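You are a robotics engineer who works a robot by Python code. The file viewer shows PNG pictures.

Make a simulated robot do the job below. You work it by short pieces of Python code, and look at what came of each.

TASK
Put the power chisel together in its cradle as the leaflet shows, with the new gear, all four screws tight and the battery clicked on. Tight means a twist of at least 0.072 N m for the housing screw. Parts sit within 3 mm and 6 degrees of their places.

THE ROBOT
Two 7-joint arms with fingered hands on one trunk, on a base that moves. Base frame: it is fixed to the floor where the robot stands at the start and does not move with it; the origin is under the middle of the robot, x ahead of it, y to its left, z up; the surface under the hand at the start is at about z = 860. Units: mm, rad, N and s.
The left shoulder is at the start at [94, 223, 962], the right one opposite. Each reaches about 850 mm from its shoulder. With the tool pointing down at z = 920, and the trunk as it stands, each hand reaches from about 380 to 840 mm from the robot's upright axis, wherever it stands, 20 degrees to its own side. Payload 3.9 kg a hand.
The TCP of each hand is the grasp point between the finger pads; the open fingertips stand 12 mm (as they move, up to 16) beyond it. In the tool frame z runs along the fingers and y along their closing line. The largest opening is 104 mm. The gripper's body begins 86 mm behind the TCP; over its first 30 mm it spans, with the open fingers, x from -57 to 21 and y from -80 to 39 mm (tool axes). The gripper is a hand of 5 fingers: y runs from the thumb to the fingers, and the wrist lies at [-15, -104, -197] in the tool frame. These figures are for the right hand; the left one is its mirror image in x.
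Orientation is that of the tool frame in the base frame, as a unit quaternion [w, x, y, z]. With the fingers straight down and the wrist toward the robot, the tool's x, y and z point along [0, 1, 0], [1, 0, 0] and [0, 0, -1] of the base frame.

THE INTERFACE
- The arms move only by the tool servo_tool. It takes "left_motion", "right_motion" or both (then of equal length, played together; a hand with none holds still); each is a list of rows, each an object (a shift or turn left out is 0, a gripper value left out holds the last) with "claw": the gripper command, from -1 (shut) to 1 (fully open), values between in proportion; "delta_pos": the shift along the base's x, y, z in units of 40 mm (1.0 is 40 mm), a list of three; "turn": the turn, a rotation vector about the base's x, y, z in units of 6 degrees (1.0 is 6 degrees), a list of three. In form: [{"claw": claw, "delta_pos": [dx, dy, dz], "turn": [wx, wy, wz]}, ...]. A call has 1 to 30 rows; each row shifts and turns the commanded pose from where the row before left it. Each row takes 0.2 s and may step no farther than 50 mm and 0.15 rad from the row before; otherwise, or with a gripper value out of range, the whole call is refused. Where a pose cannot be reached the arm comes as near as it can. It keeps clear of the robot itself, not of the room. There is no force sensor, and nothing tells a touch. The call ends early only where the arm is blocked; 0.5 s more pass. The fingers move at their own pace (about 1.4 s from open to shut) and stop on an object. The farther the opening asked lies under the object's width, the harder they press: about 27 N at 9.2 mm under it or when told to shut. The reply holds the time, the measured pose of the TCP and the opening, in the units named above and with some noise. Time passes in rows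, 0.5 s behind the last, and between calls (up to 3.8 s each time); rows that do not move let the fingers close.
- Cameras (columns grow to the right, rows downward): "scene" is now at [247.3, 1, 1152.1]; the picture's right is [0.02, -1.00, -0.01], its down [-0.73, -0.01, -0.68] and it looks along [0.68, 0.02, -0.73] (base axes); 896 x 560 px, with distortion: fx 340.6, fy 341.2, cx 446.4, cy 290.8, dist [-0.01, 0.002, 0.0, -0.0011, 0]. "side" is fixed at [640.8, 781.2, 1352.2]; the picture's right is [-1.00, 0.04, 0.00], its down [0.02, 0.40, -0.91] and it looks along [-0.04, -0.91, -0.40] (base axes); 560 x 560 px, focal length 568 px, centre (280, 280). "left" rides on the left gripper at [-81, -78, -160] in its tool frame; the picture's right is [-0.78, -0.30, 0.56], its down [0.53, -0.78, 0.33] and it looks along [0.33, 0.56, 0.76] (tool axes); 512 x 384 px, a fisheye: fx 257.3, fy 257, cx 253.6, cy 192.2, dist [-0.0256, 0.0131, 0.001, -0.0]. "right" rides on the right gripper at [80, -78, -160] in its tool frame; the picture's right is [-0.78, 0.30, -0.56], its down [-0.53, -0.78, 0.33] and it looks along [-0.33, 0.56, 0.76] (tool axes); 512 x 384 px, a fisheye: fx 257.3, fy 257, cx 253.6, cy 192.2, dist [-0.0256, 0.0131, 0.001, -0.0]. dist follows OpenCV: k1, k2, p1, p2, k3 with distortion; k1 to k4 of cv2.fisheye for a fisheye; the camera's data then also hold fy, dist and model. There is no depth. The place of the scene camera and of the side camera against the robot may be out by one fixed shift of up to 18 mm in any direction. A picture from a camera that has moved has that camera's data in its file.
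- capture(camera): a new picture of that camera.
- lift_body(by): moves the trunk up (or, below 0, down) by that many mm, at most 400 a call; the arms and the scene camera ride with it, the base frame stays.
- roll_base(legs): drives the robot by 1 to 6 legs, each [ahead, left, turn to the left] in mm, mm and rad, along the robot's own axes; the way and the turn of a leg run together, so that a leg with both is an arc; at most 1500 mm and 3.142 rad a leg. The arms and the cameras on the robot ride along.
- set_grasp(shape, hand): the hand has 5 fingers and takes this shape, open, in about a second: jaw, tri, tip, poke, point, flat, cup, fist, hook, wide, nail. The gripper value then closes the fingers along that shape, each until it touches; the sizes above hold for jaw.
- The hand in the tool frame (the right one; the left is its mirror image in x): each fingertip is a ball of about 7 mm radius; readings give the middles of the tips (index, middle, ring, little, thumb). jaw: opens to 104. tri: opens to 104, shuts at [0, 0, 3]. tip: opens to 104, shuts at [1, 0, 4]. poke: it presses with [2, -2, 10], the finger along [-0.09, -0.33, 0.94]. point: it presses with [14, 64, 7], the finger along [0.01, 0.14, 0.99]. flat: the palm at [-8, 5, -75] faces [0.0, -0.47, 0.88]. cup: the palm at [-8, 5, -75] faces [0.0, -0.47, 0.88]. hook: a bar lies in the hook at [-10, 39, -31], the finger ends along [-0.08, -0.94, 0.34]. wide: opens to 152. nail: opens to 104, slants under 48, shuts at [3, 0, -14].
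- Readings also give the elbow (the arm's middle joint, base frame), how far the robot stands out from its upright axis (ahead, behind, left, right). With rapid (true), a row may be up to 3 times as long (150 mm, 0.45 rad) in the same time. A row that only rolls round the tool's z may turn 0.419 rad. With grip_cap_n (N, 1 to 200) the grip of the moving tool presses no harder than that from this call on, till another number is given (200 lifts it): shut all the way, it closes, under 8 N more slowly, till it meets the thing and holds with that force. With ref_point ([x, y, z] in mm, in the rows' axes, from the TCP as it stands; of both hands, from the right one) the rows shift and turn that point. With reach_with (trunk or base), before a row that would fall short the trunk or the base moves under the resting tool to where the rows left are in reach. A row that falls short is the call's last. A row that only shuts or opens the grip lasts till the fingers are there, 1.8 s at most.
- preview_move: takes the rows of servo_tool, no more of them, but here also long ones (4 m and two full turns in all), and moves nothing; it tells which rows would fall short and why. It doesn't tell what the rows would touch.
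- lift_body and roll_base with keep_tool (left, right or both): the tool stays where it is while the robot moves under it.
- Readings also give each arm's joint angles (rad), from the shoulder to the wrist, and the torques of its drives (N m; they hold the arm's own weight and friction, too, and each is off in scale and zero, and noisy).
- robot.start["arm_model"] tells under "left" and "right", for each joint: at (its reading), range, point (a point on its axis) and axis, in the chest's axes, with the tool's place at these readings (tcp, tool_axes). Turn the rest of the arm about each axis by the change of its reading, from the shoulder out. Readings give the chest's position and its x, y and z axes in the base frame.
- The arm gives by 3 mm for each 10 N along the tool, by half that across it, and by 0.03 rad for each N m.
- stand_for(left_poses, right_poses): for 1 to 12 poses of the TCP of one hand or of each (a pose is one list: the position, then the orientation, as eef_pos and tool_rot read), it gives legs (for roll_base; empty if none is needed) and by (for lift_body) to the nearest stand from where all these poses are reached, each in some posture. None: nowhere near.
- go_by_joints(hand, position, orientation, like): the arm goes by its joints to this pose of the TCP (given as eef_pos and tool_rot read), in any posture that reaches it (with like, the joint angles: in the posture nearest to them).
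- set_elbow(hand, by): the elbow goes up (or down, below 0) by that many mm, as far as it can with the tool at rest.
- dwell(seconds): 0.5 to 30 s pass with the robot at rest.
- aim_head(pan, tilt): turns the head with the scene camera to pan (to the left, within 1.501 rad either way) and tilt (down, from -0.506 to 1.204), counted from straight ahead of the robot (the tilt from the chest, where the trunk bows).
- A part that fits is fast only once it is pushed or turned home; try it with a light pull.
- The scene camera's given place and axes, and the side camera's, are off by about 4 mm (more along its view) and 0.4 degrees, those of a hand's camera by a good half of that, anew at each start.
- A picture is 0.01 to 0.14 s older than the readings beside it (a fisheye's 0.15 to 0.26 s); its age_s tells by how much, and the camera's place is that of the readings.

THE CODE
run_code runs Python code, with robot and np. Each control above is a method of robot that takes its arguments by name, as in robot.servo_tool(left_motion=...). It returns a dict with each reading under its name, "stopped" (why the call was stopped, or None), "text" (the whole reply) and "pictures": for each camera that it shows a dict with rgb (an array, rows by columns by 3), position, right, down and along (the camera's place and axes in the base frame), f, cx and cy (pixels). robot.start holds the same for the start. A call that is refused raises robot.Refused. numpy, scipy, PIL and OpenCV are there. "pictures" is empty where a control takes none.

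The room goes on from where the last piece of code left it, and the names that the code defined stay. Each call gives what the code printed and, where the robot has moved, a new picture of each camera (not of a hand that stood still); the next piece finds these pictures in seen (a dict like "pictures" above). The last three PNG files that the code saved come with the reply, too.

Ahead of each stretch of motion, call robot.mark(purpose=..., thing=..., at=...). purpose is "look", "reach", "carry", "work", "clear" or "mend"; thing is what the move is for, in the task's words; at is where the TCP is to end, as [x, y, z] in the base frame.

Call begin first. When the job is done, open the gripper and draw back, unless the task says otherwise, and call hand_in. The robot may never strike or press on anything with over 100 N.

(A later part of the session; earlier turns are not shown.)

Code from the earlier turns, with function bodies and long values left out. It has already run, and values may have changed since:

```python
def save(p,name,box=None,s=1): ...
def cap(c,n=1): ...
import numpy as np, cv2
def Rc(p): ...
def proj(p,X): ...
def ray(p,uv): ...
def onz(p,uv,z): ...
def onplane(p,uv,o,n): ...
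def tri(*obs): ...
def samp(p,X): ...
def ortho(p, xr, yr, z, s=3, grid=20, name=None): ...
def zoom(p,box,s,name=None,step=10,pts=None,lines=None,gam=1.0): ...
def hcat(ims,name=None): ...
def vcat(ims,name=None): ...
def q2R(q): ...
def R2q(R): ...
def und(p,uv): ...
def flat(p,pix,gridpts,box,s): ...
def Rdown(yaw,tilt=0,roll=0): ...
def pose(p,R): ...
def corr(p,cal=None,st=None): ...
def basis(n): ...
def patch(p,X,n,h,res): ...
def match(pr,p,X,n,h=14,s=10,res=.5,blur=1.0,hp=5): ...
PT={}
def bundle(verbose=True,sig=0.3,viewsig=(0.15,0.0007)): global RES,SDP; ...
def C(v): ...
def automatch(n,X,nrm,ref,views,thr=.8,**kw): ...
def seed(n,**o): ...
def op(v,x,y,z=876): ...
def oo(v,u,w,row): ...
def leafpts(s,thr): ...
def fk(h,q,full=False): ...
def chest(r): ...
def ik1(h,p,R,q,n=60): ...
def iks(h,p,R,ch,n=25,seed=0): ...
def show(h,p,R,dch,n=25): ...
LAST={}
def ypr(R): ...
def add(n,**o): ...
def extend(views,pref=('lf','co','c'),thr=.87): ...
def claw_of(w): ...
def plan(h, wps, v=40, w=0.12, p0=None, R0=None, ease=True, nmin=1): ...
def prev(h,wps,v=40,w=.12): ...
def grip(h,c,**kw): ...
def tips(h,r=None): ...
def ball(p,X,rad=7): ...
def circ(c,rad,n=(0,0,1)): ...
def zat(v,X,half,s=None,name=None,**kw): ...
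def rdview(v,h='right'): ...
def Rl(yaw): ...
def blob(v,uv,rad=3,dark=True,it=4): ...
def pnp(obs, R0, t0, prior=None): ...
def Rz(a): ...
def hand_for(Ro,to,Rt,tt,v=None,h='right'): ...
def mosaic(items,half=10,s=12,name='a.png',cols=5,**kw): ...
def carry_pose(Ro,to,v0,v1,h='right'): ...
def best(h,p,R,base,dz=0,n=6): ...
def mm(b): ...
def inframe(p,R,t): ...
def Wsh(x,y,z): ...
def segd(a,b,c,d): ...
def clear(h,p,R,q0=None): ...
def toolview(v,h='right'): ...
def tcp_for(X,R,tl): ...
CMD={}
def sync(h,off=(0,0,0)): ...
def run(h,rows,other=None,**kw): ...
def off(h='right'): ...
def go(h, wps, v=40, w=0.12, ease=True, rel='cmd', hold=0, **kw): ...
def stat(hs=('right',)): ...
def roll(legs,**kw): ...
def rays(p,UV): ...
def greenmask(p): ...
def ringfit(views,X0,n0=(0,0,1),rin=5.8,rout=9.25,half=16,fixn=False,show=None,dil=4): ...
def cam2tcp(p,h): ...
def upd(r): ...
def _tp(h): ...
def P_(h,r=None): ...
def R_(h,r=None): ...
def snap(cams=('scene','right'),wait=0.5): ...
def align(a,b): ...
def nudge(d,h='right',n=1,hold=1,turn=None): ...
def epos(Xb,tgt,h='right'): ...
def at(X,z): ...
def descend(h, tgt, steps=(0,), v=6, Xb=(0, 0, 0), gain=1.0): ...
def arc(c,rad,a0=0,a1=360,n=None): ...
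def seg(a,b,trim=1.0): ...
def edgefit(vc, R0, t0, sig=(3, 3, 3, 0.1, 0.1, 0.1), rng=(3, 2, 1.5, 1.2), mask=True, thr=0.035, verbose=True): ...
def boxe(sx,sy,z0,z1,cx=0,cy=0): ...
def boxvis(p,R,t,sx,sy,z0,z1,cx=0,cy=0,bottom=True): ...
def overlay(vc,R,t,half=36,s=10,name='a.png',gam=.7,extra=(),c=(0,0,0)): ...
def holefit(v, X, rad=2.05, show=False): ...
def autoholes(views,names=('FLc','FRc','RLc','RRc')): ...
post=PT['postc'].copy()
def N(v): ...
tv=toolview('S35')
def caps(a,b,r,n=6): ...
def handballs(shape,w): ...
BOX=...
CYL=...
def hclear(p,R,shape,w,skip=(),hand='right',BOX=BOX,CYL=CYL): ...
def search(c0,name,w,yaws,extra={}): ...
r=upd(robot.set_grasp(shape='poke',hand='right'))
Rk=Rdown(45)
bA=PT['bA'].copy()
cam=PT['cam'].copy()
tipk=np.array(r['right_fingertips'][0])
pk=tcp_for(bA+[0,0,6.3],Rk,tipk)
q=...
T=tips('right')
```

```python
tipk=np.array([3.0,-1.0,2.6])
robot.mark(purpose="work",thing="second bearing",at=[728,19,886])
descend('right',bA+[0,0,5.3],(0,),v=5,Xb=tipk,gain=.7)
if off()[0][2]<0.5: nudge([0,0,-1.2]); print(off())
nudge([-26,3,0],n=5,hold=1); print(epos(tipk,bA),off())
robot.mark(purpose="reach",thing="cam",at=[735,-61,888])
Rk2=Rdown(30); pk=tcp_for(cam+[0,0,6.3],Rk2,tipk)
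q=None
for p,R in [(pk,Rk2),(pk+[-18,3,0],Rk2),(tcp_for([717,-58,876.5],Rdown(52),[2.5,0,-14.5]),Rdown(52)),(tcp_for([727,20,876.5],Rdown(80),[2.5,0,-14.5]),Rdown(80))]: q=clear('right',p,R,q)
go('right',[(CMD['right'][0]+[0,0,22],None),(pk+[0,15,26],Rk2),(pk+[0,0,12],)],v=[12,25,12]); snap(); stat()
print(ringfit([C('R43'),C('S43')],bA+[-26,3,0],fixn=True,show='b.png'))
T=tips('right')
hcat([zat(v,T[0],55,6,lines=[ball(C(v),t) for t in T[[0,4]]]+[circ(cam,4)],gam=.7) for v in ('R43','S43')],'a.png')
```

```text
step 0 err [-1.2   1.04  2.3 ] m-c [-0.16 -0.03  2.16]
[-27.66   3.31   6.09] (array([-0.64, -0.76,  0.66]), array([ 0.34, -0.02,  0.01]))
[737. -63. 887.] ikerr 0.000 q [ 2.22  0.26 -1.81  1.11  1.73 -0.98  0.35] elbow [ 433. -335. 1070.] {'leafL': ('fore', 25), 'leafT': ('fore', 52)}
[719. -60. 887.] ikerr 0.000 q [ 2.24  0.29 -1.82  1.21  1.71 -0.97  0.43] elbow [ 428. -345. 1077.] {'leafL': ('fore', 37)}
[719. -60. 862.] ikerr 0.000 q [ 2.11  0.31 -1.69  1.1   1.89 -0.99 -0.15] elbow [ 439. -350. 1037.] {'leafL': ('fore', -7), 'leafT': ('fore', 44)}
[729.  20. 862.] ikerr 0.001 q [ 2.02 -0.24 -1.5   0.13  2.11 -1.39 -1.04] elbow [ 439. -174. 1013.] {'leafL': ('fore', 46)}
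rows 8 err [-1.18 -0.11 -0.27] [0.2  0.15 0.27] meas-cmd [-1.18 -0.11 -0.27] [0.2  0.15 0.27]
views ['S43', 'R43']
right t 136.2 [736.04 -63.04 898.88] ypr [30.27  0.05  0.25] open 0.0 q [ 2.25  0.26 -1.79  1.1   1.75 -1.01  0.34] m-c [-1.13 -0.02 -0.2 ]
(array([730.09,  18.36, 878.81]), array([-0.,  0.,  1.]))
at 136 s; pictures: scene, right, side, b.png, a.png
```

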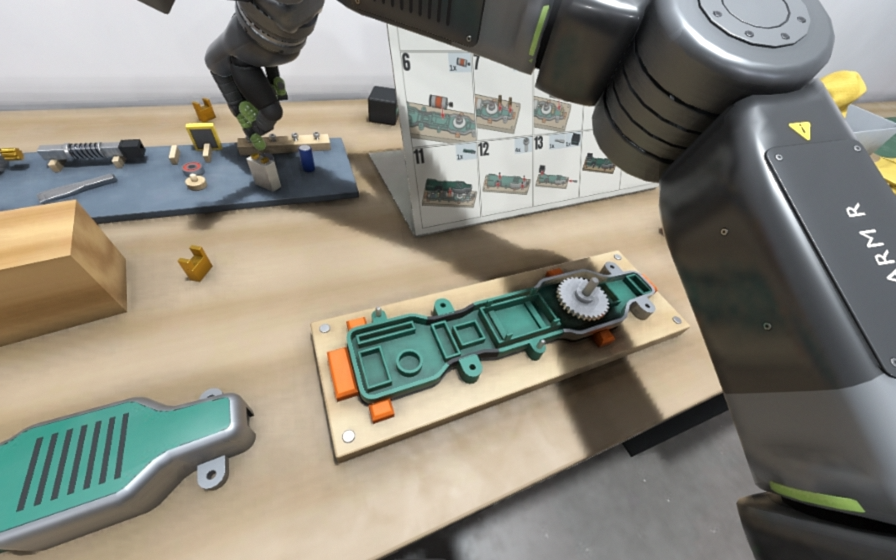

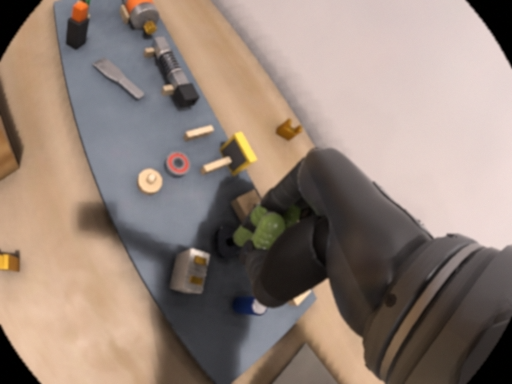

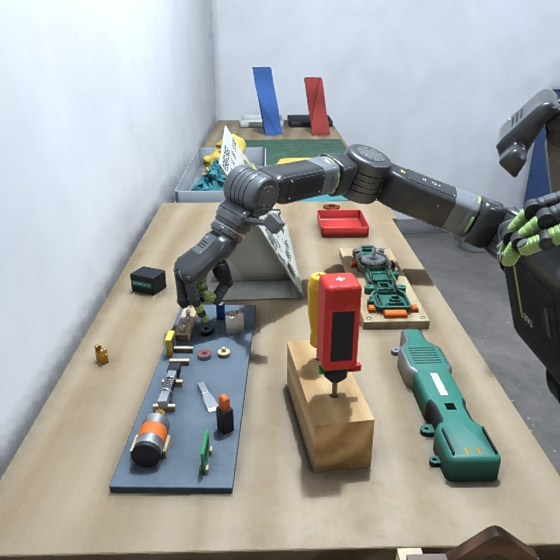

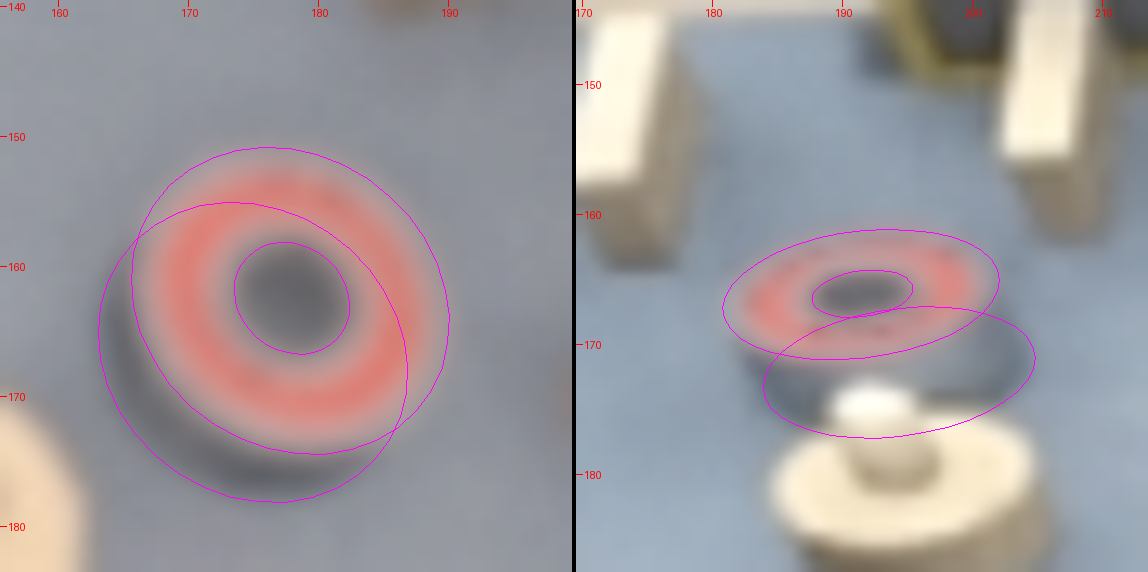

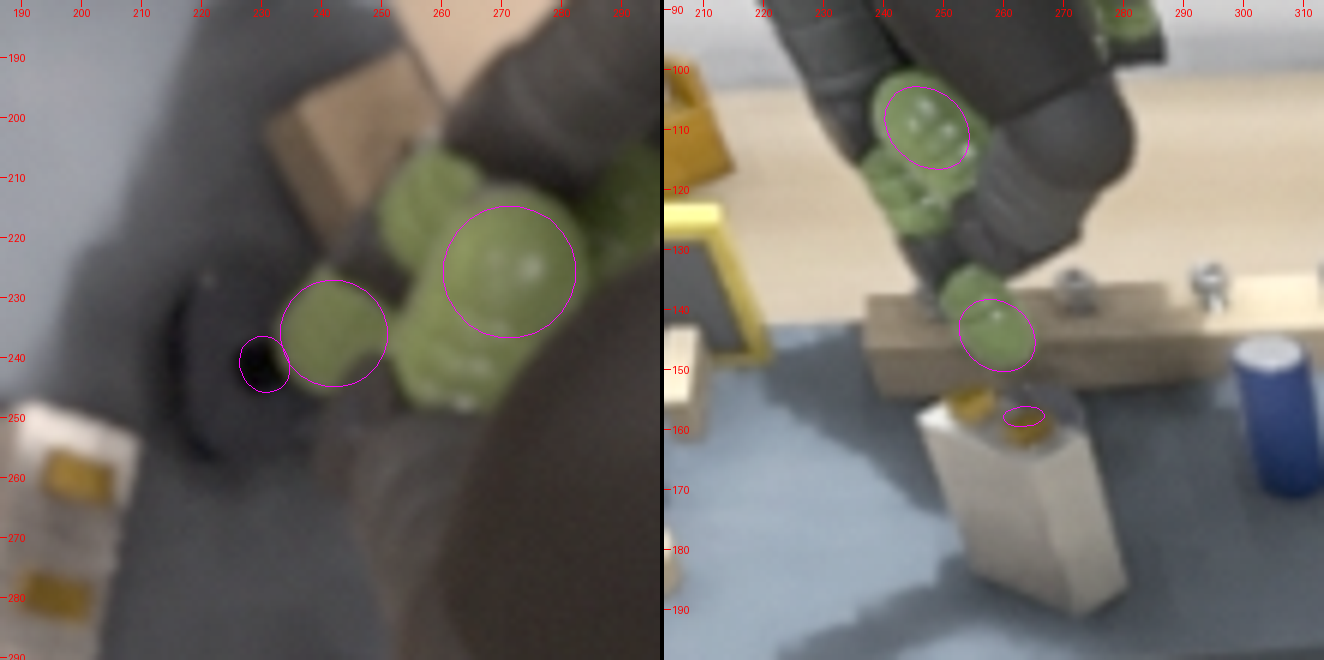

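```python
bA=np.array([730.0,18.4,878.0])
print('thumb IP',tri((toolview('S43'),(263,125)),(toolview('R43'),(254,258))))
tipk=np.array([2.5,-0.3,2.6]); Rk3=Rdown(42,17); pk=tcp_for(cam+[0,0,6.3],Rk3,tipk)
q=clear('right',pk,Rk3); q=clear('right',pk+[-18,3,0],Rk3,q)
for X in ([5,-22,-26],[-7.5,4,-27],[-9,32,-27]): print(pk+[-18,3,0]+Rk3@X, pk+Rk3@X)
robot.mark(purpose="work",thing="cam",at=[717,-58,886])
go('right',[(pk+[0,0,6],Rk3)],v=6,w=.1,hold=1)
descend('right',cam+[0,0,5.3],(0,),v=4,Xb=tipk,gain=.7)
if off()[0][2]<0.5: nudge([0,0,-1.2]); print(off())
nudge([-20.5,3,0],n=4,hold=1); print(epos(tipk,cam),off())
robot.mark(purpose="reach",thing="cam",at=[718,-59,863])
go('right',[(CMD['right'][0]+[0,0,20],None),([718,-55,935],Rdown(45))],v=[10,14]); snap(); stat()
hcat([ortho(C(v),(660,800),(-130,50),878,s=4.5,grid=10) for v in ('R44','S44')],'a.png')
```

```text
thumb IP (array([  4.6, -24.4, -31. ]), [[-0.3, 0.2], [0.6, 0.4]])
[737. -62. 887.] ikerr 0.000 q [ 2.16 -0.09 -1.75  0.38  1.96 -1.42 -0.26] elbow [ 443. -220. 1045.] {'leafL': ('fore', 35), 'leafT': ('fore', 46)}
[719. -59. 887.] ikerr 0.000 q [ 2.19  0.02 -1.76  0.64  1.95 -1.37 -0.12] elbow [ 443. -256. 1056.] {'leafL': ('fore', 36), 'leafT': ('fore', 50)}
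[705.93 -64.36 918.17] [723.93 -67.36 918.17]
[732.99 -56.82 911.53] [750.99 -59.82 911.53]
[753.89 -40.01 903.34] [771.89 -43.01 903.34]
rows 6 err [ 0.45 -1.43 -0.65] [0.41 0.32 0.14] meas-cmd [ 0.45 -1.43 -0.65] [0.41 0.32 0.14]
step 0 err [-0.48  0.11  1.6 ] m-c [-0.16 -0.9   0.95]
[-20.46   3.08   5.69] (array([ 0.36, -0.93, -0.26]), array([0.5 , 0.26, 0.17]))
rows 7 err [ 0.75  0.07 -0.4 ] [ 0.37  0.25 -0.01] meas-cmd [ 0.75  0.07 -0.4 ] [ 0.37  0.25 -0.01]
views ['S44', 'R44']
right t 143.6 [718.69 -54.86 934.62] ypr [44.99 -0.08  0.42] open 0.0 q [ 2.21  0.26 -1.61  1.04  1.83 -1.13  0.01] m-c [ 0.69  0.14 -0.38]
at 144 s; pictures: scene, right, side, a.png
```

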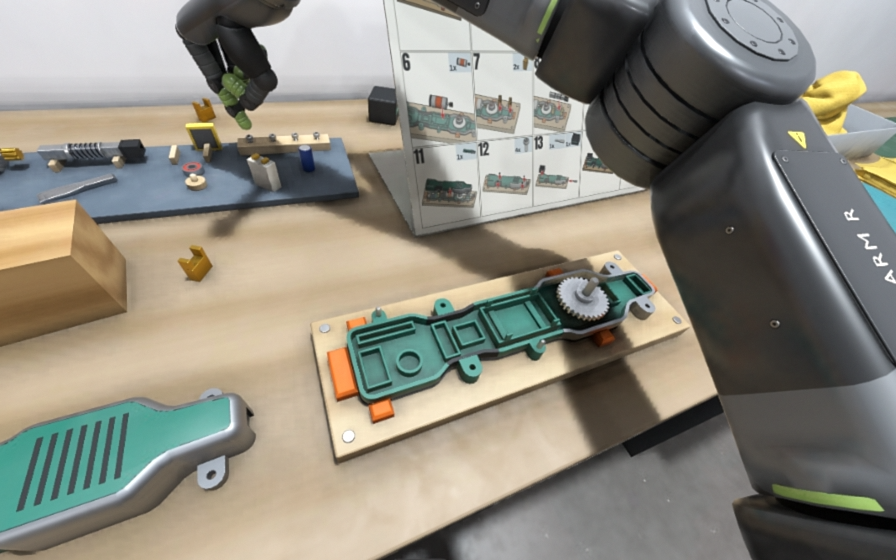

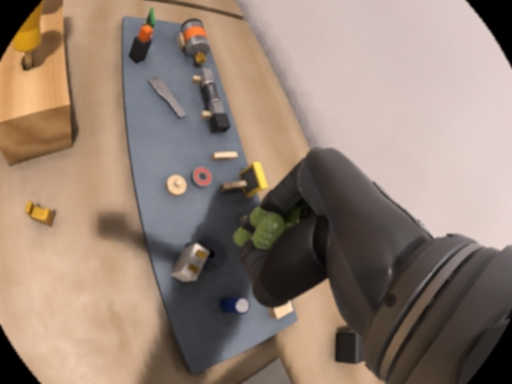

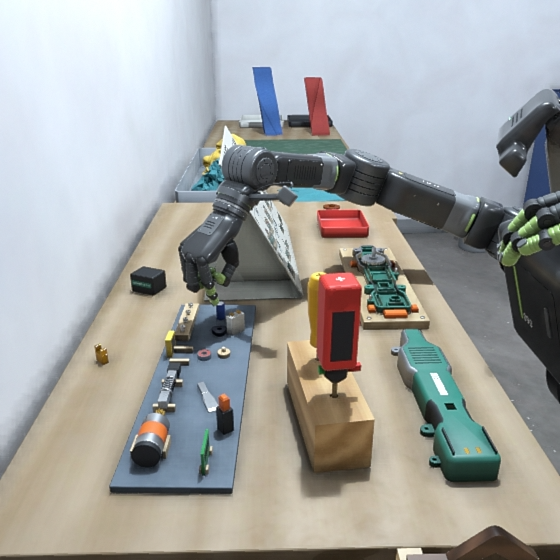

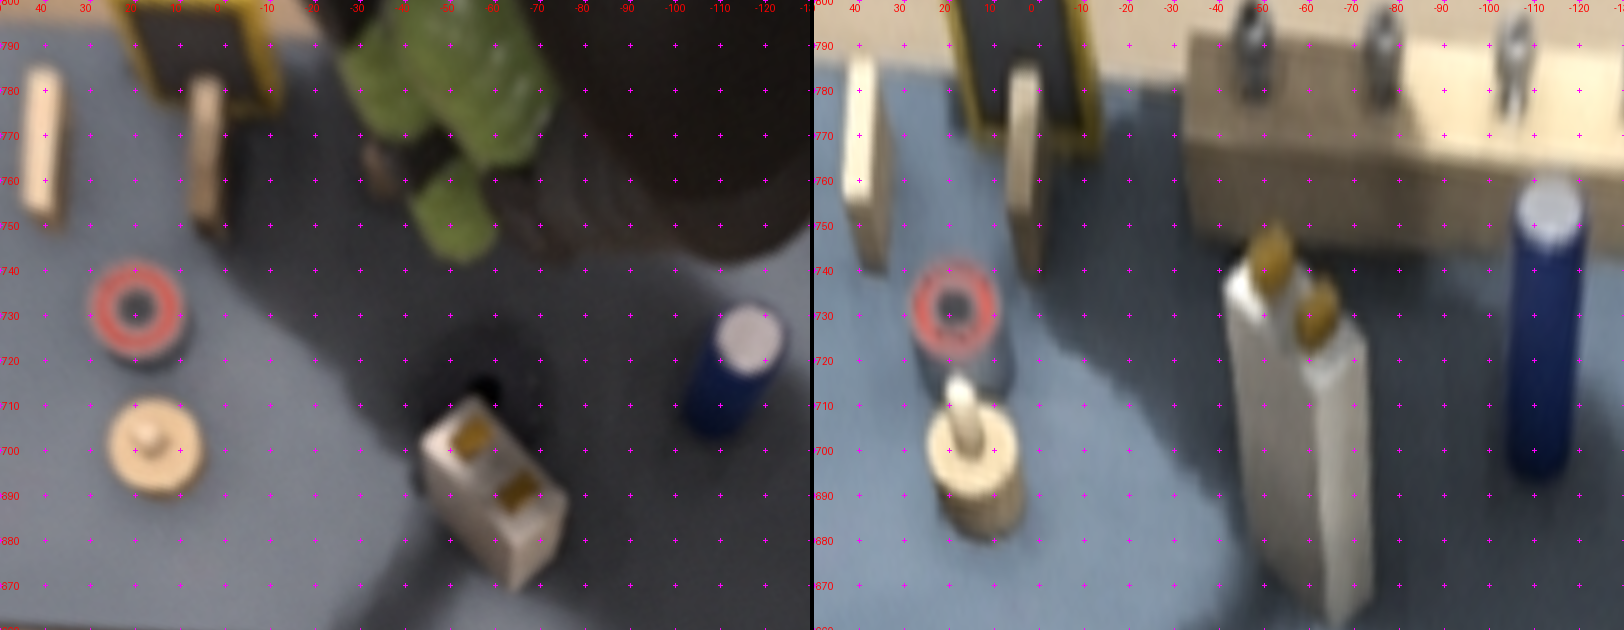

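```python
r=roll([[10,95,0]],keep_tool='right')
r=upd(robot.set_grasp(shape='nail',hand='right')); sync('right')
snap(); stat()
CYL['bA']=((730.3,18.8),11,878)
cam=np.array([714,-57.5,878.0])
for yaw in range(20,101,5):
    R=Rdown(yaw); th=np.radians(3*(yaw-92)); o=-3.9*np.sin(th); y0=1.3*np.cos(th)
    p=tcp_for(cam-[0,0,1.5],R,[2.5-o,-y0,-14.5]); print(yaw,round(o,1),hclear(p,R,'nail',33,('cam',)),end=' '); clear('right',p,R)
hcat([ortho(C(v),(670,770),(-110,-10),878,s=7,grid=10) for v in ('R45','S45')],'a.png')
```

```text
base [44.9, 49.0, -0.006]
views ['S45', 'R45']
right t 147.7 [719.58 -53.9  935.51] ypr [45.    0.01  0.49] open 99.2 q [ 2.2   0.5  -1.57  1.19  1.83 -1.17 -0.07] m-c [-0.    0.01 -0.  ]
20 -2.3 [('blk', -9.1), ('strip', 1.4)] [715. -62. 862.] ikerr 0.000 q [ 2.22  0.56 -1.8   1.47  1.5  -1.02  0.63] elbow [ 412. -332. 1056.] {'leafL': ('fore', 46)}
25 -1.4 [('blk', -7.4), ('strip', 3.1)] [715. -62. 862.] ikerr 0.000 q [ 2.19  0.57 -1.77  1.45  1.55 -1.    0.5 ] elbow [ 413. -334. 1050.] {'leafL': ('fore', 39)}
30 -0.4 [('blk', -5.1), ('strip', 5.2)] [714. -61. 862.] ikerr 0.000 q [ 2.17  0.57 -1.73  1.43  1.6  -1.    0.37] elbow [ 414. -336. 1043.] {'leafL': ('fore', 32)}
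35 0.6 [('blk', -2.8), ('strip', 5.7)] [714. -60. 862.] ikerr 0.000 q [ 2.14  0.58 -1.7   1.4   1.65 -1.    0.24] elbow [ 415. -337. 1036.] {'leafL': ('fore', 24)}
40 1.6 [('blk', -0.5), ('strip', 5.8)] [714. -59. 862.] ikerr 0.000 q [ 2.12  0.58 -1.66  1.37  1.7  -1.01  0.1 ] elbow [ 417. -337. 1030.] {'leafL': ('fore', 17)}
45 2.5 [('blk', 1.5), ('strip', 6.1)] [713. -58. 862.] ikerr 0.000 q [ 2.09  0.57 -1.62  1.33  1.75 -1.03 -0.03] elbow [ 419. -336. 1024.] {'leafL': ('fore', 10), 'leafT': ('fore', 57)}
50 3.2 [('blk', 2.9), ('strip', 6.6)] [713. -58. 862.] ikerr 0.000 q [ 2.07  0.57 -1.59  1.29  1.81 -1.06 -0.16] elbow [ 421. -334. 1019.] {'leafL': ('fore', 3), 'leafT': ('fore', 51)}
55 3.6 [('blk', 4.6), ('strip', 7.2)] [713. -57. 862.] ikerr 0.000 q [ 2.05  0.55 -1.56  1.25  1.86 -1.09 -0.29] elbow [ 424. -330. 1014.] {'leafL': ('fore', -4), 'leafT': ('fore', 44)}
60 3.9 [('blk', 6.4), ('strip', 8.0)] [713. -57. 862.] ikerr 0.000 q [ 2.03  0.54 -1.53  1.2   1.91 -1.13 -0.41] elbow [ 428. -325. 1010.] {'leafL': ('fore', -11), 'leafT': ('fore', 39)}
65 3.9 [('cap', 8.2), ('blk', 8.3)] [713. -57. 862.] ikerr 0.000 q [ 2.02  0.52 -1.51  1.15  1.95 -1.18 -0.53] elbow [ 431. -319. 1006.] {'leafL': ('fore', -17), 'leafT': ('fore', 34)}
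70 3.6 [('cap', 3.9), ('strip', 10.0)] [713. -57. 862.] ikerr 0.000 q [ 2.    0.49 -1.49  1.09  1.99 -1.23 -0.65] elbow [ 435. -312. 1004.] {'leafL': ('fore', -22), 'leafT': ('fore', 30)}
75 3.0 [('cap', -0.4), ('scr0', 11.0)] [714. -57. 862.] ikerr 0.000 q [ 1.99  0.46 -1.47  1.02  2.03 -1.28 -0.77] elbow [ 439. -303. 1002.] {'leafL': ('fore', -26), 'leafB': ('fore', 59), 'leafT': ('fore', 28)}
80 2.3 [('cap', -4.5), ('strip', 12.4)] [714. -57. 862.] ikerr 0.000 q [ 1.99  0.43 -1.45  0.94  2.06 -1.35 -0.88] elbow [ 444. -292. 1001.] {'leafL': ('fore', -29), 'leafB': ('fore', 57), 'leafT': ('fore', 27)}
85 1.4 [('cap', -7.3), ('strip', 14.2)] [715. -56. 862.] ikerr 0.000 q [ 1.98  0.39 -1.44  0.86  2.08 -1.41 -1.  ] elbow [ 448. -280. 1000.] {'leafL': ('fore', -30), 'leafB': ('fore', 56), 'leafT': ('fore', 27)}
90 0.4 [('cap', -7.9), ('scr0', 15.6)] [716. -56. 862.] ikerr 0.000 q [ 1.98  0.34 -1.43  0.77  2.1  -1.48 -1.11] elbow [ 453. -266. 1001.] {'leafL': ('fore', -30), 'leafB': ('fore', 57), 'leafT': ('fore', 28)}
95 -0.6 [('cap', -5.6), ('peg', 15.8)] [717. -56. 862.] ikerr 0.000 q [ 1.99  0.29 -1.42  0.66  2.11 -1.56 -1.23] elbow [ 457. -249. 1002.] {'leafL': ('fore', -27), 'leafB': ('fore', 59), 'leafT': ('fore', 30)}
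100 -1.6 [('cap', -1.7), ('peg', 15.4)] [718. -56. 862.] ikerr 0.000 q [ 1.99  0.22 -1.42  0.53  2.12 -1.64 -1.35] elbow [ 461. -227. 1004.] {'leafL': ('fore', -22), 'leafT': ('fore', 32)}
at 148 s; pictures: scene, right, left, side, a.png
```

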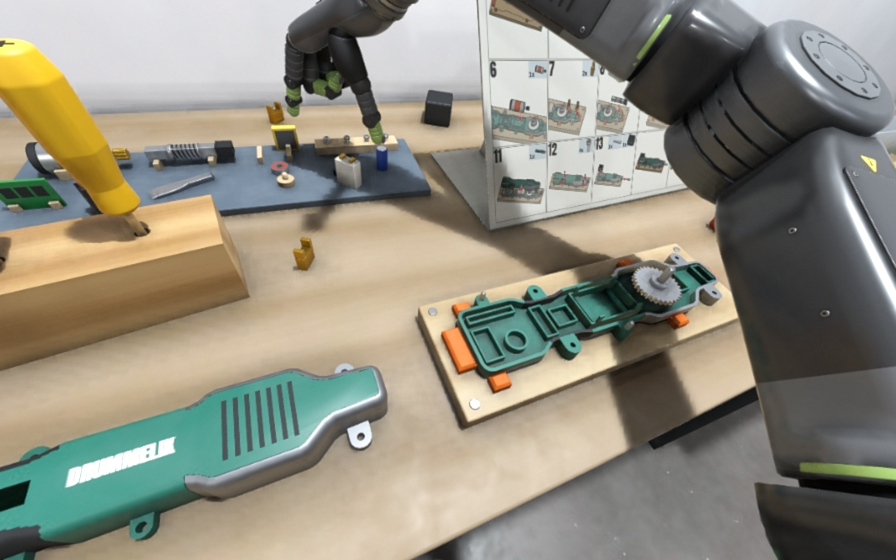

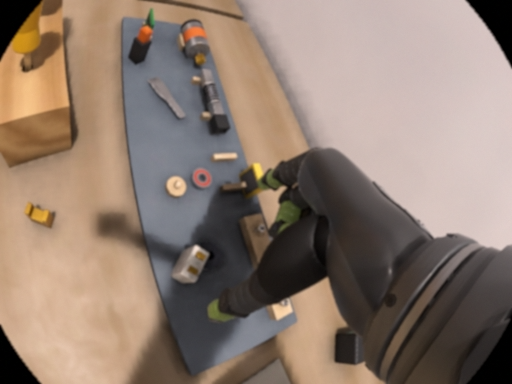

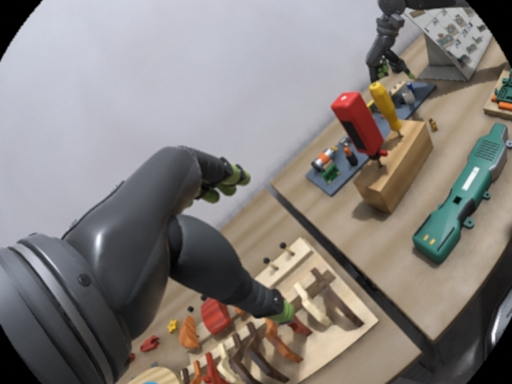

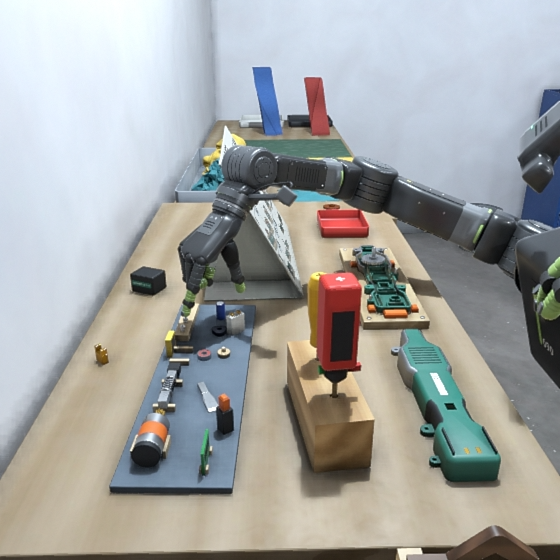

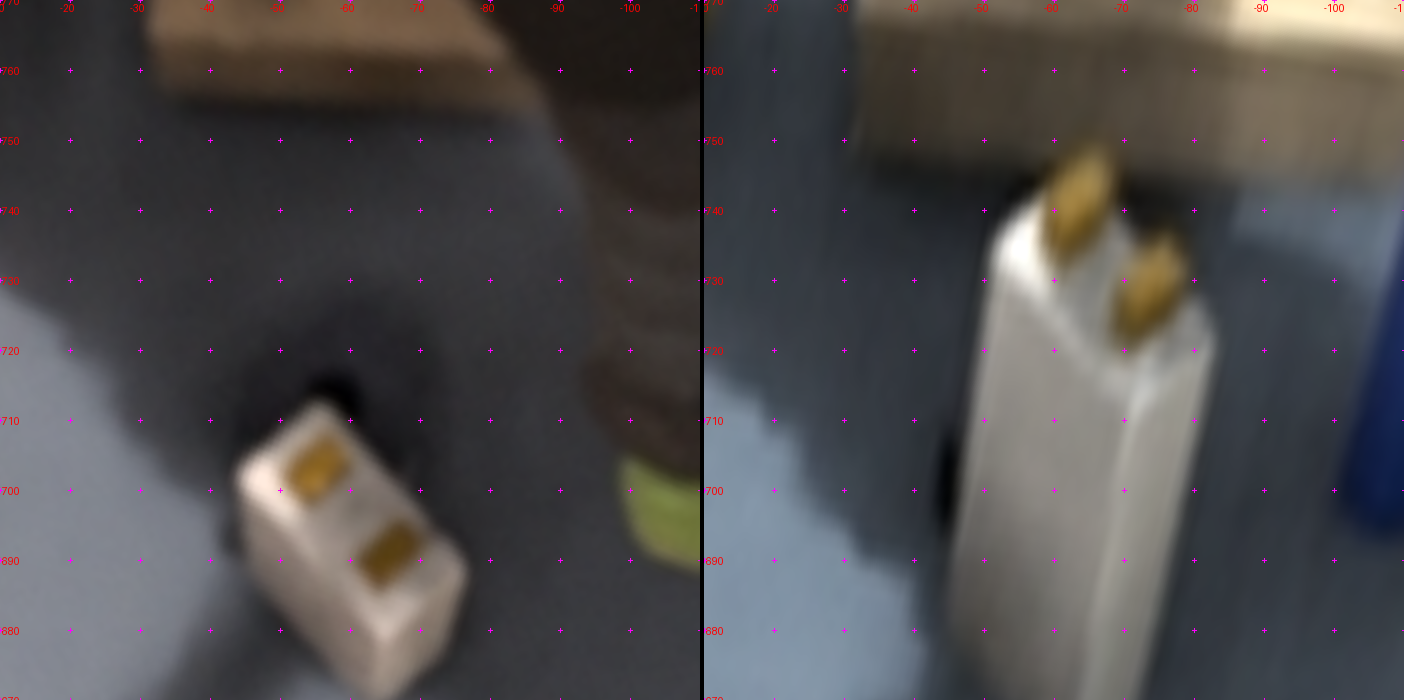

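```python
for yaw in (60,64,67):
  for ro in (-8,-12):
    R=Rdown(yaw,0,ro); th=np.radians(3*(yaw-92)); o=-3.9*np.sin(th); y0=1.3*np.cos(th)
    p=tcp_for(cam-[0,0,1.5],R,[2.5-o*.8,-y0,-14.5]); print(yaw,ro,round(o,1),hclear(p,R,'nail',33,('cam',)),end=' '); clear('right',p,R)
Rc1=Rdown(65,0,-12); pc=tcp_for(cam-[0,0,1.5],Rc1,[-0.5,-0.2,-14.5])
for dz in (10,20,30,40): print(dz,hclear(pc+[0,0,dz],Rc1,'nail',33,('cam',)))
go('right',[(pc+[0,0,55],Rc1,claw_of(33))],v=20,w=.07,hold=2)
go('right',[(pc+[0,0,20],)],v=10); snap(); stat(); print(LAST['right_fingertips'],LAST['right_elbow'])
hcat([ortho(C('R46'),(680,750),(-95,-20),878,s=9,grid=10).point(lambda v:255*(v/255)**.5),zat('R46',cam,50,6,gam=.5)],'a.png')
```

```text
60 -8 3.9 [('blk', 7.2), ('strip', 11.7)] [715. -58. 862.] ikerr 0.000 q [ 2.06  0.57 -1.58  1.32  1.78 -1.05 -0.35] elbow [ 421. -335. 1017.] {'leafL': ('fore', 9), 'leafT': ('fore', 56)}
60 -12 3.9 [('blk', 7.2), ('cap', 12.2)] [716. -59. 862.] ikerr 0.000 q [ 2.08  0.58 -1.61  1.38  1.71 -1.01 -0.31] elbow [ 418. -338. 1022.] {'leafL': ('fore', 19)}
64 -8 3.9 [('blk', 8.7), ('cap', 9.0)] [715. -58. 862.] ikerr 0.000 q [ 2.05  0.56 -1.55  1.29  1.82 -1.07 -0.46] elbow [ 423. -332. 1013.] {'leafL': ('fore', 3), 'leafT': ('fore', 51)}
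64 -12 3.9 [('blk', 8.8), ('cap', 9.0)] [716. -58. 862.] ikerr 0.000 q [ 2.06  0.58 -1.58  1.35  1.76 -1.03 -0.42] elbow [ 420. -337. 1017.] {'leafL': ('fore', 12)}
67 -8 3.8 [('cap', 6.5), ('blk', 9.9)] [716. -58. 862.] ikerr 0.000 q [ 2.04  0.55 -1.54  1.26  1.86 -1.09 -0.53] elbow [ 425. -330. 1011.] {'leafL': ('fore', -2), 'leafT': ('fore', 47)}
67 -12 3.8 [('cap', 6.6), ('blk', 10.0)] [716. -58. 862.] ikerr 0.000 q [ 2.05  0.57 -1.56  1.33  1.79 -1.04 -0.5 ] elbow [ 421. -336. 1014.] {'leafL': ('fore', 7), 'leafT': ('fore', 56)}
10 [('cap', 8.1), ('blk', 9.3)]
20 [('cap', 8.1), ('blk', 9.3)]
30 [('blk', 9.3), ('cap', 9.3)]
40 [('blk', 10.8), ('cap', 14.7)]
rows 8 err [-0.87 -1.19  1.35] [-0.25 -0.03 -0.23] meas-cmd [-0.87 -1.19  1.35] [-0.25 -0.03 -0.23]
rows 5 err [-1.91 -0.81  1.42] None meas-cmd [-1.91 -0.81  1.42] [-0.23  0.03 -0.26]
views ['S46', 'R46']
right t 151.7 [714.63 -59.37 883.6 ] ypr [ 64.73   0.21 -12.04] open 32.8 q [ 2.08  0.57 -1.54  1.33  1.77 -1.08 -0.44] m-c [-1.74 -0.98  1.39]
[[2.0, 23.3, -13.0], [-9.1, -3.2, -46.4], [-25.3, -6.6, -55.6], [-37.2, -8.8, -60.4], [1.2, -25.7, -14.5]] [420.4, -336.7, 1023.1]
at 152 s; pictures: scene, right, side, a.png
```

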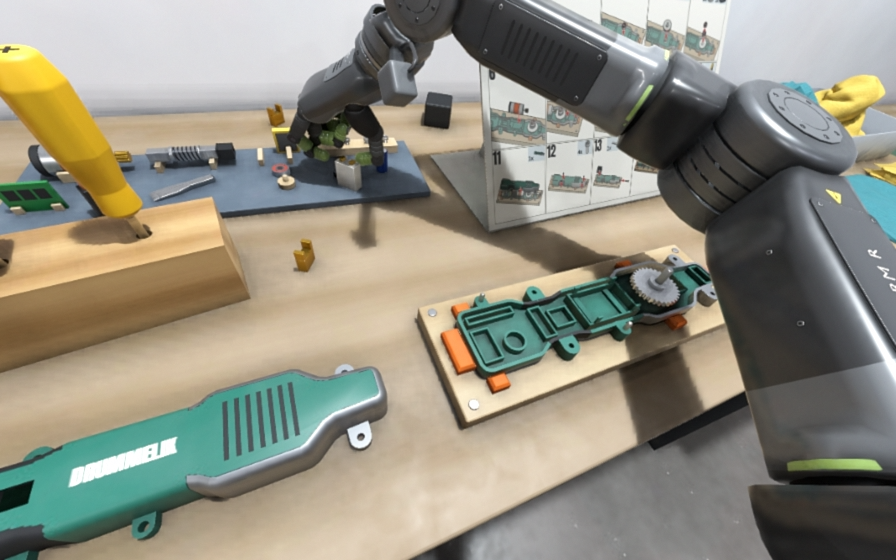

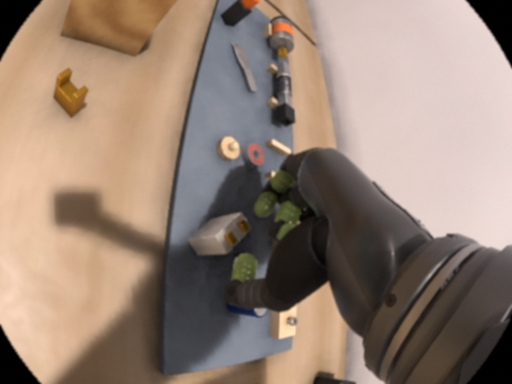

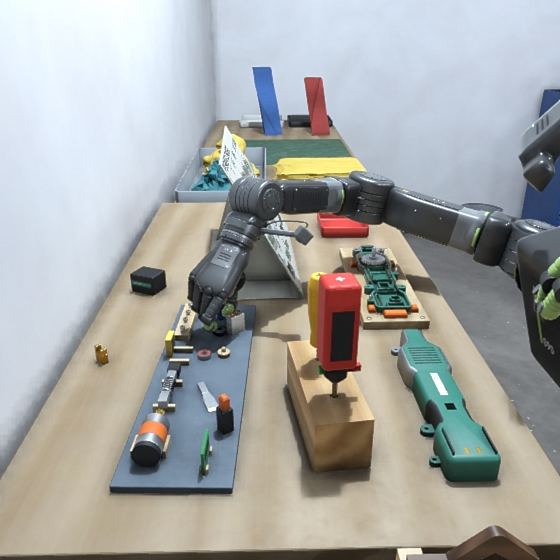

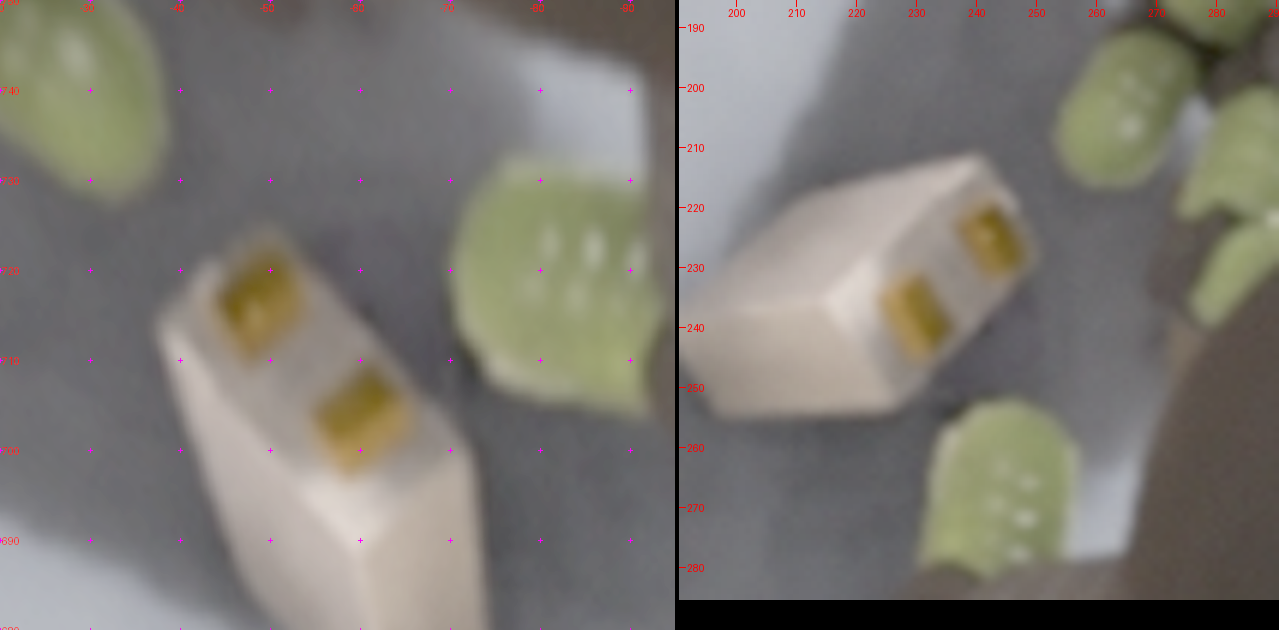

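```python
def camcurve(c,a,z=None,r0=13.0,amp=1.35):
    t=np.linspace(0,2*np.pi,73); h=r0+amp*np.cos(3*(t-np.radians(a))); dh=-3*amp*np.sin(3*(t-np.radians(a)))
    return np.stack([c[0]+h*np.cos(t)-dh*np.sin(t),c[1]+h*np.sin(t)+dh*np.cos(t),np.full_like(t,c[2] if z is None else z)],1)
def boost(v,lo=10,hi=90):
    p=dict(C(v)); p['rgb']=np.clip((p['rgb'].astype(float)-lo)/(hi-lo)*255,0,255).astype(np.uint8); return p
c0=PT['cam']; cam=np.array([713.6,-58.0,878.1])
hcat([zat(boost('R22',20,170),c0,25,12,lines=[camcurve(c0,92),circ(c0,4)]),zat(boost('R45',15,75),cam,25,12,lines=[camcurve(cam,92),circ(cam,4)]),zat(boost('R44',15,75),cam,25,12)],'a.png')
```

```text
at 152 s; pictures: a.png
```

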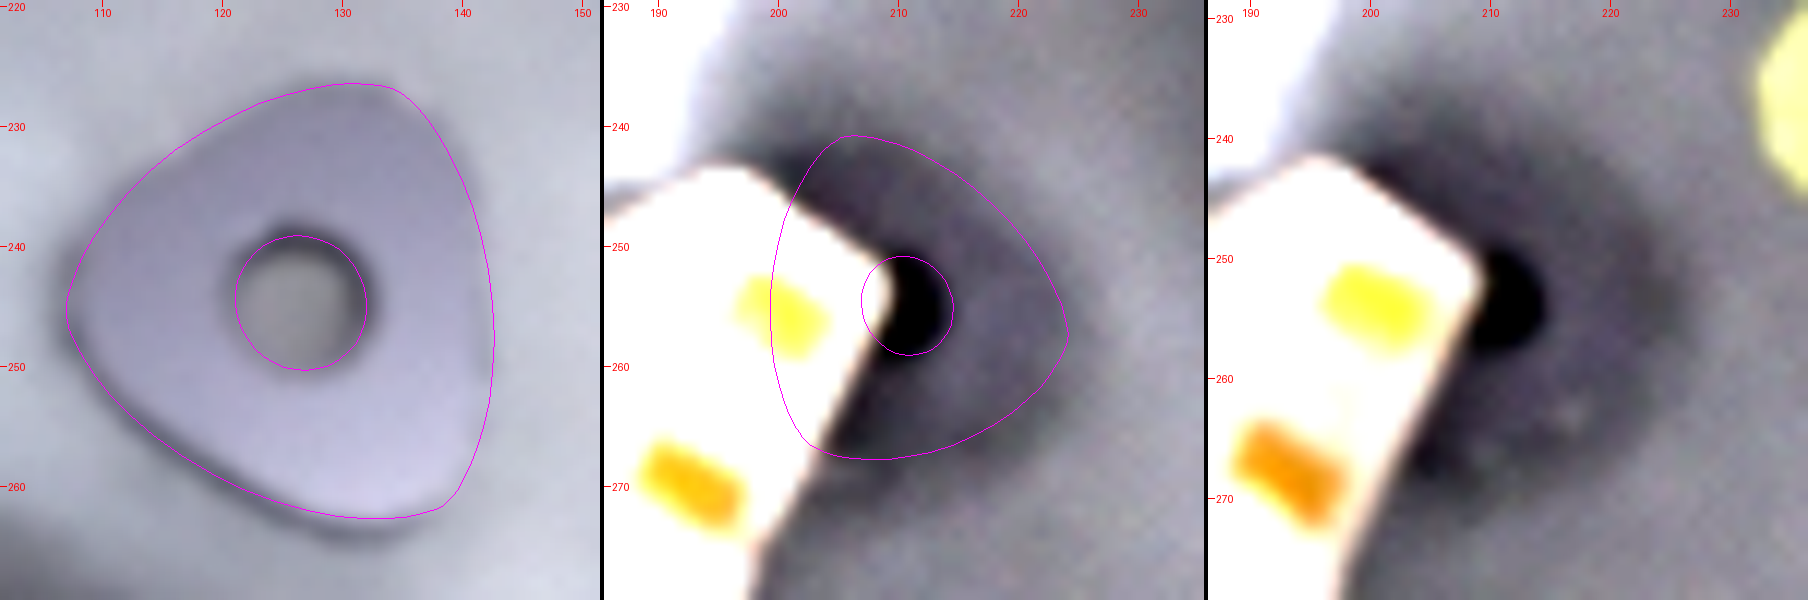

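```python
Xc=np.array([-0.5,-0.6,-14.5])
descend('right',at(cam,876.0),(5,0),v=6,Xb=Xc,gain=.8)
if off()[0][2]<1.3: nudge([0,0,-1.3]); print(epos(Xc,at(cam,876.0)),off())
grip('right',-1,grip_cap_n=5); stat(); print(LAST['right_fingertips'])
Xct=R_('right').T@(cam-P_('right')); Rct=R_('right').T@Rz(5); print(Xct)
robot.mark(purpose="carry",thing="cam",at=[402,-320,905])
go('right',[(CMD['right'][0]+[0,0,52],)],v=8); snap(); stat(); print(LAST['right_fingertips'])
Xw=P_('right')+R_('right')@Xct
hcat([zat(boost(v,10,120),Xw,30,10,lines=[camcurve(Xw,97),circ(Xw,4)]) for v in ('R47','S47')],'a.png')
```

```text
step 5 err [ 1.92  1.17 -0.32] m-c [0.49 0.39 1.07]
step 0 err [0.13 0.31 2.21] m-c [0.31 0.5  3.29]
right t 154.4 [715.88 -58.31 863.19] ypr [ 64.77  -0.21 -12.1 ] open 23.1 q [ 2.04  0.58 -1.54  1.35  1.75 -1.04 -0.43] m-c [-0.15  0.39  2.55]
[[2.4, 18.3, -15.0], [-9.3, -3.9, -48.1], [-25.5, -7.1, -56.6], [-36.2, -8.5, -62.3], [2.2, -18.7, -15.6]]
[ -0.98  -0.63 -15.04]
rows 8 err [-1.46  0.13  0.42] None meas-cmd [-1.46  0.13  0.42] [0.09 0.04 0.19]
views ['S47', 'R47']
right t 157.0 [714.7  -58.54 912.88] ypr [ 65.19  -0.08 -11.94] open 19.5 q [ 2.13  0.55 -1.53  1.29  1.81 -1.13 -0.46] m-c [-1.34  0.16  0.24]
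[[2.6, 17.1, -13.5], [-9.2, -3.9, -53.7], [-25.1, -5.8, -62.7], [-36.6, -7.1, -66.8], [3.4, -18.3, -15.7]]
at 157 s; pictures: scene, right, side, a.png
```

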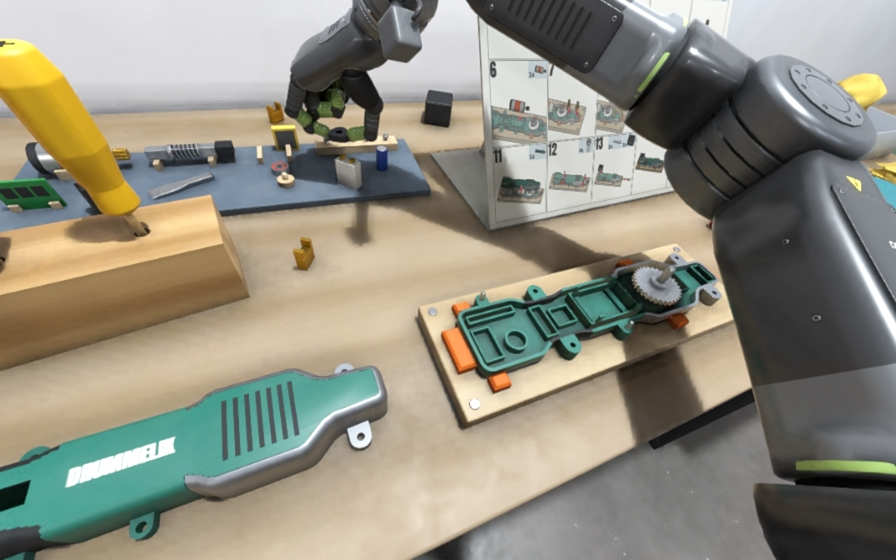

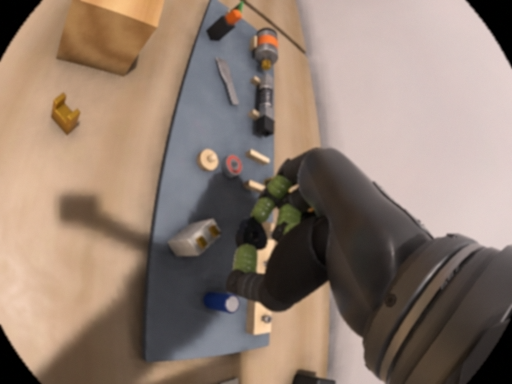

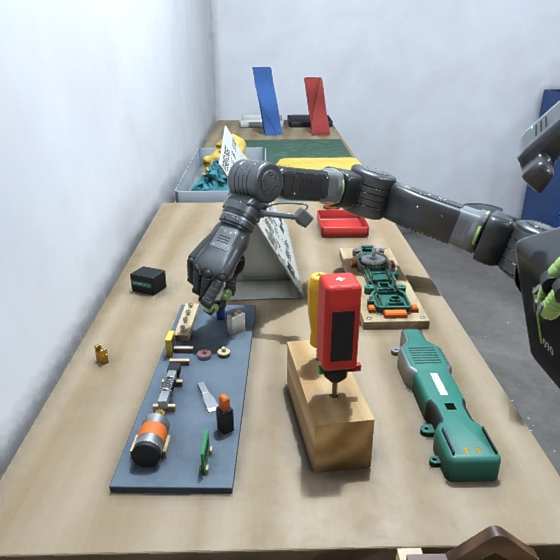

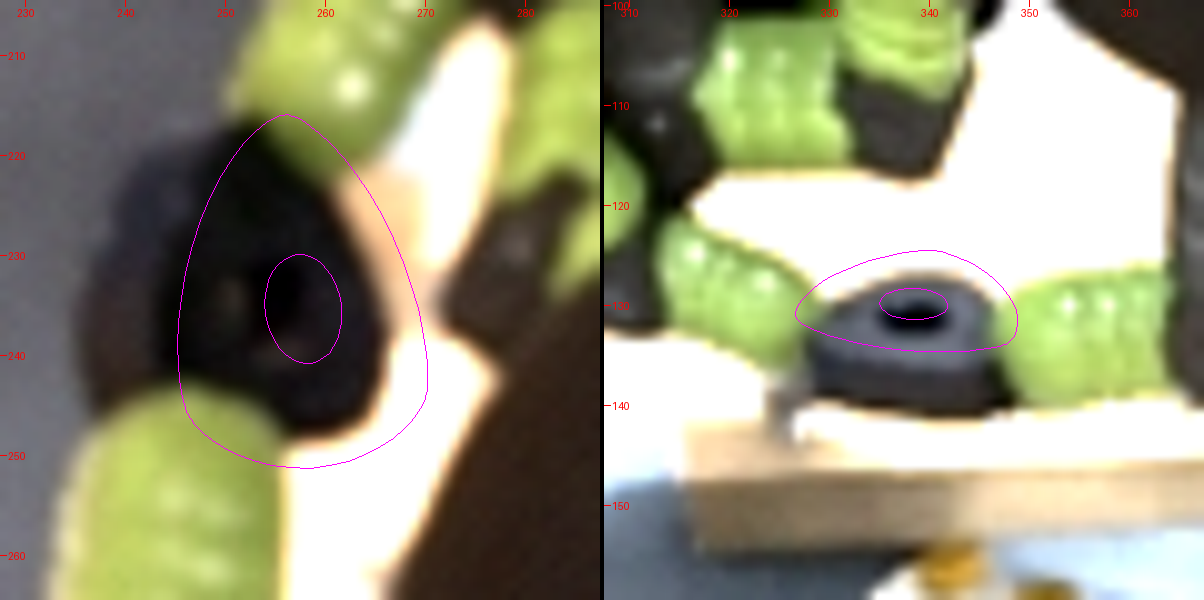

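```python
Xct=np.array([1.5,-0.6,-14.0]); pp=tcp_for(post+[0,0,15],Rc1,Xct)
wp=[([690,-50,930],Rc1),([560,-95,940],Rc1),([430,-285,932],Rc1),(pp,Rc1)]
q=None
for p,R in wp: q=clear('right',p,R,q)
go('right',wp,v=[18,32,32,10]); snap(wait=1.0); stat(); print(LAST['right_fingertips'])
Xw=P_('right')+R_('right')@Xct
hcat([zat(boost('R48',5,70),Xw,26,12,lines=[circ(Xw,4)],step=5),zat(boost('S48',10,120),Xw,26,12,lines=[circ(Xw,4)],step=5)],'a.png')
```

```text
[690 -50 930] ikerr 0.000 q [ 2.17  0.58 -1.53  1.38  1.81 -1.15 -0.38] elbow [ 411. -336. 1047.] {'leafL': ('fore', 56)}
[560 -95 940] ikerr 0.000 q [ 2.28  0.92 -1.51  1.92  1.82 -1.18 -0.14] elbow [ 335. -422. 1048.] {}
[ 430 -285  932] ikerr 0.000 q [ 2.34  1.61 -1.4   2.13  2.09 -1.45 -0.56] elbow [ 142. -501.  968.] {}
[ 406. -321.  921.] ikerr 0.000 q [ 2.34  1.74 -1.4   2.12  2.12 -1.51 -0.68] elbow [ 104. -499.  949.] {}
rows 20 err [-1.58 -1.34  1.01] [ 0.04 -0.07  0.17] meas-cmd [-1.58 -1.34  1.01] [ 0.04 -0.07  0.17]
views ['S48', 'R48']
right t 163.0 [ 404.96 -322.22  921.61] ypr [ 65.17  -0.07 -12.05] open 20.3 q [ 2.32  1.74 -1.37  2.13  2.12 -1.51 -0.67] m-c [-1.46 -1.13  1.03]
[[3.3, 17.1, -14.1], [-8.3, -3.0, -53.9], [-25.3, -5.0, -60.7], [-36.6, -7.1, -66.8], [2.1, -18.1, -14.8]]
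at 163 s; pictures: scene, right, side, a.png
```

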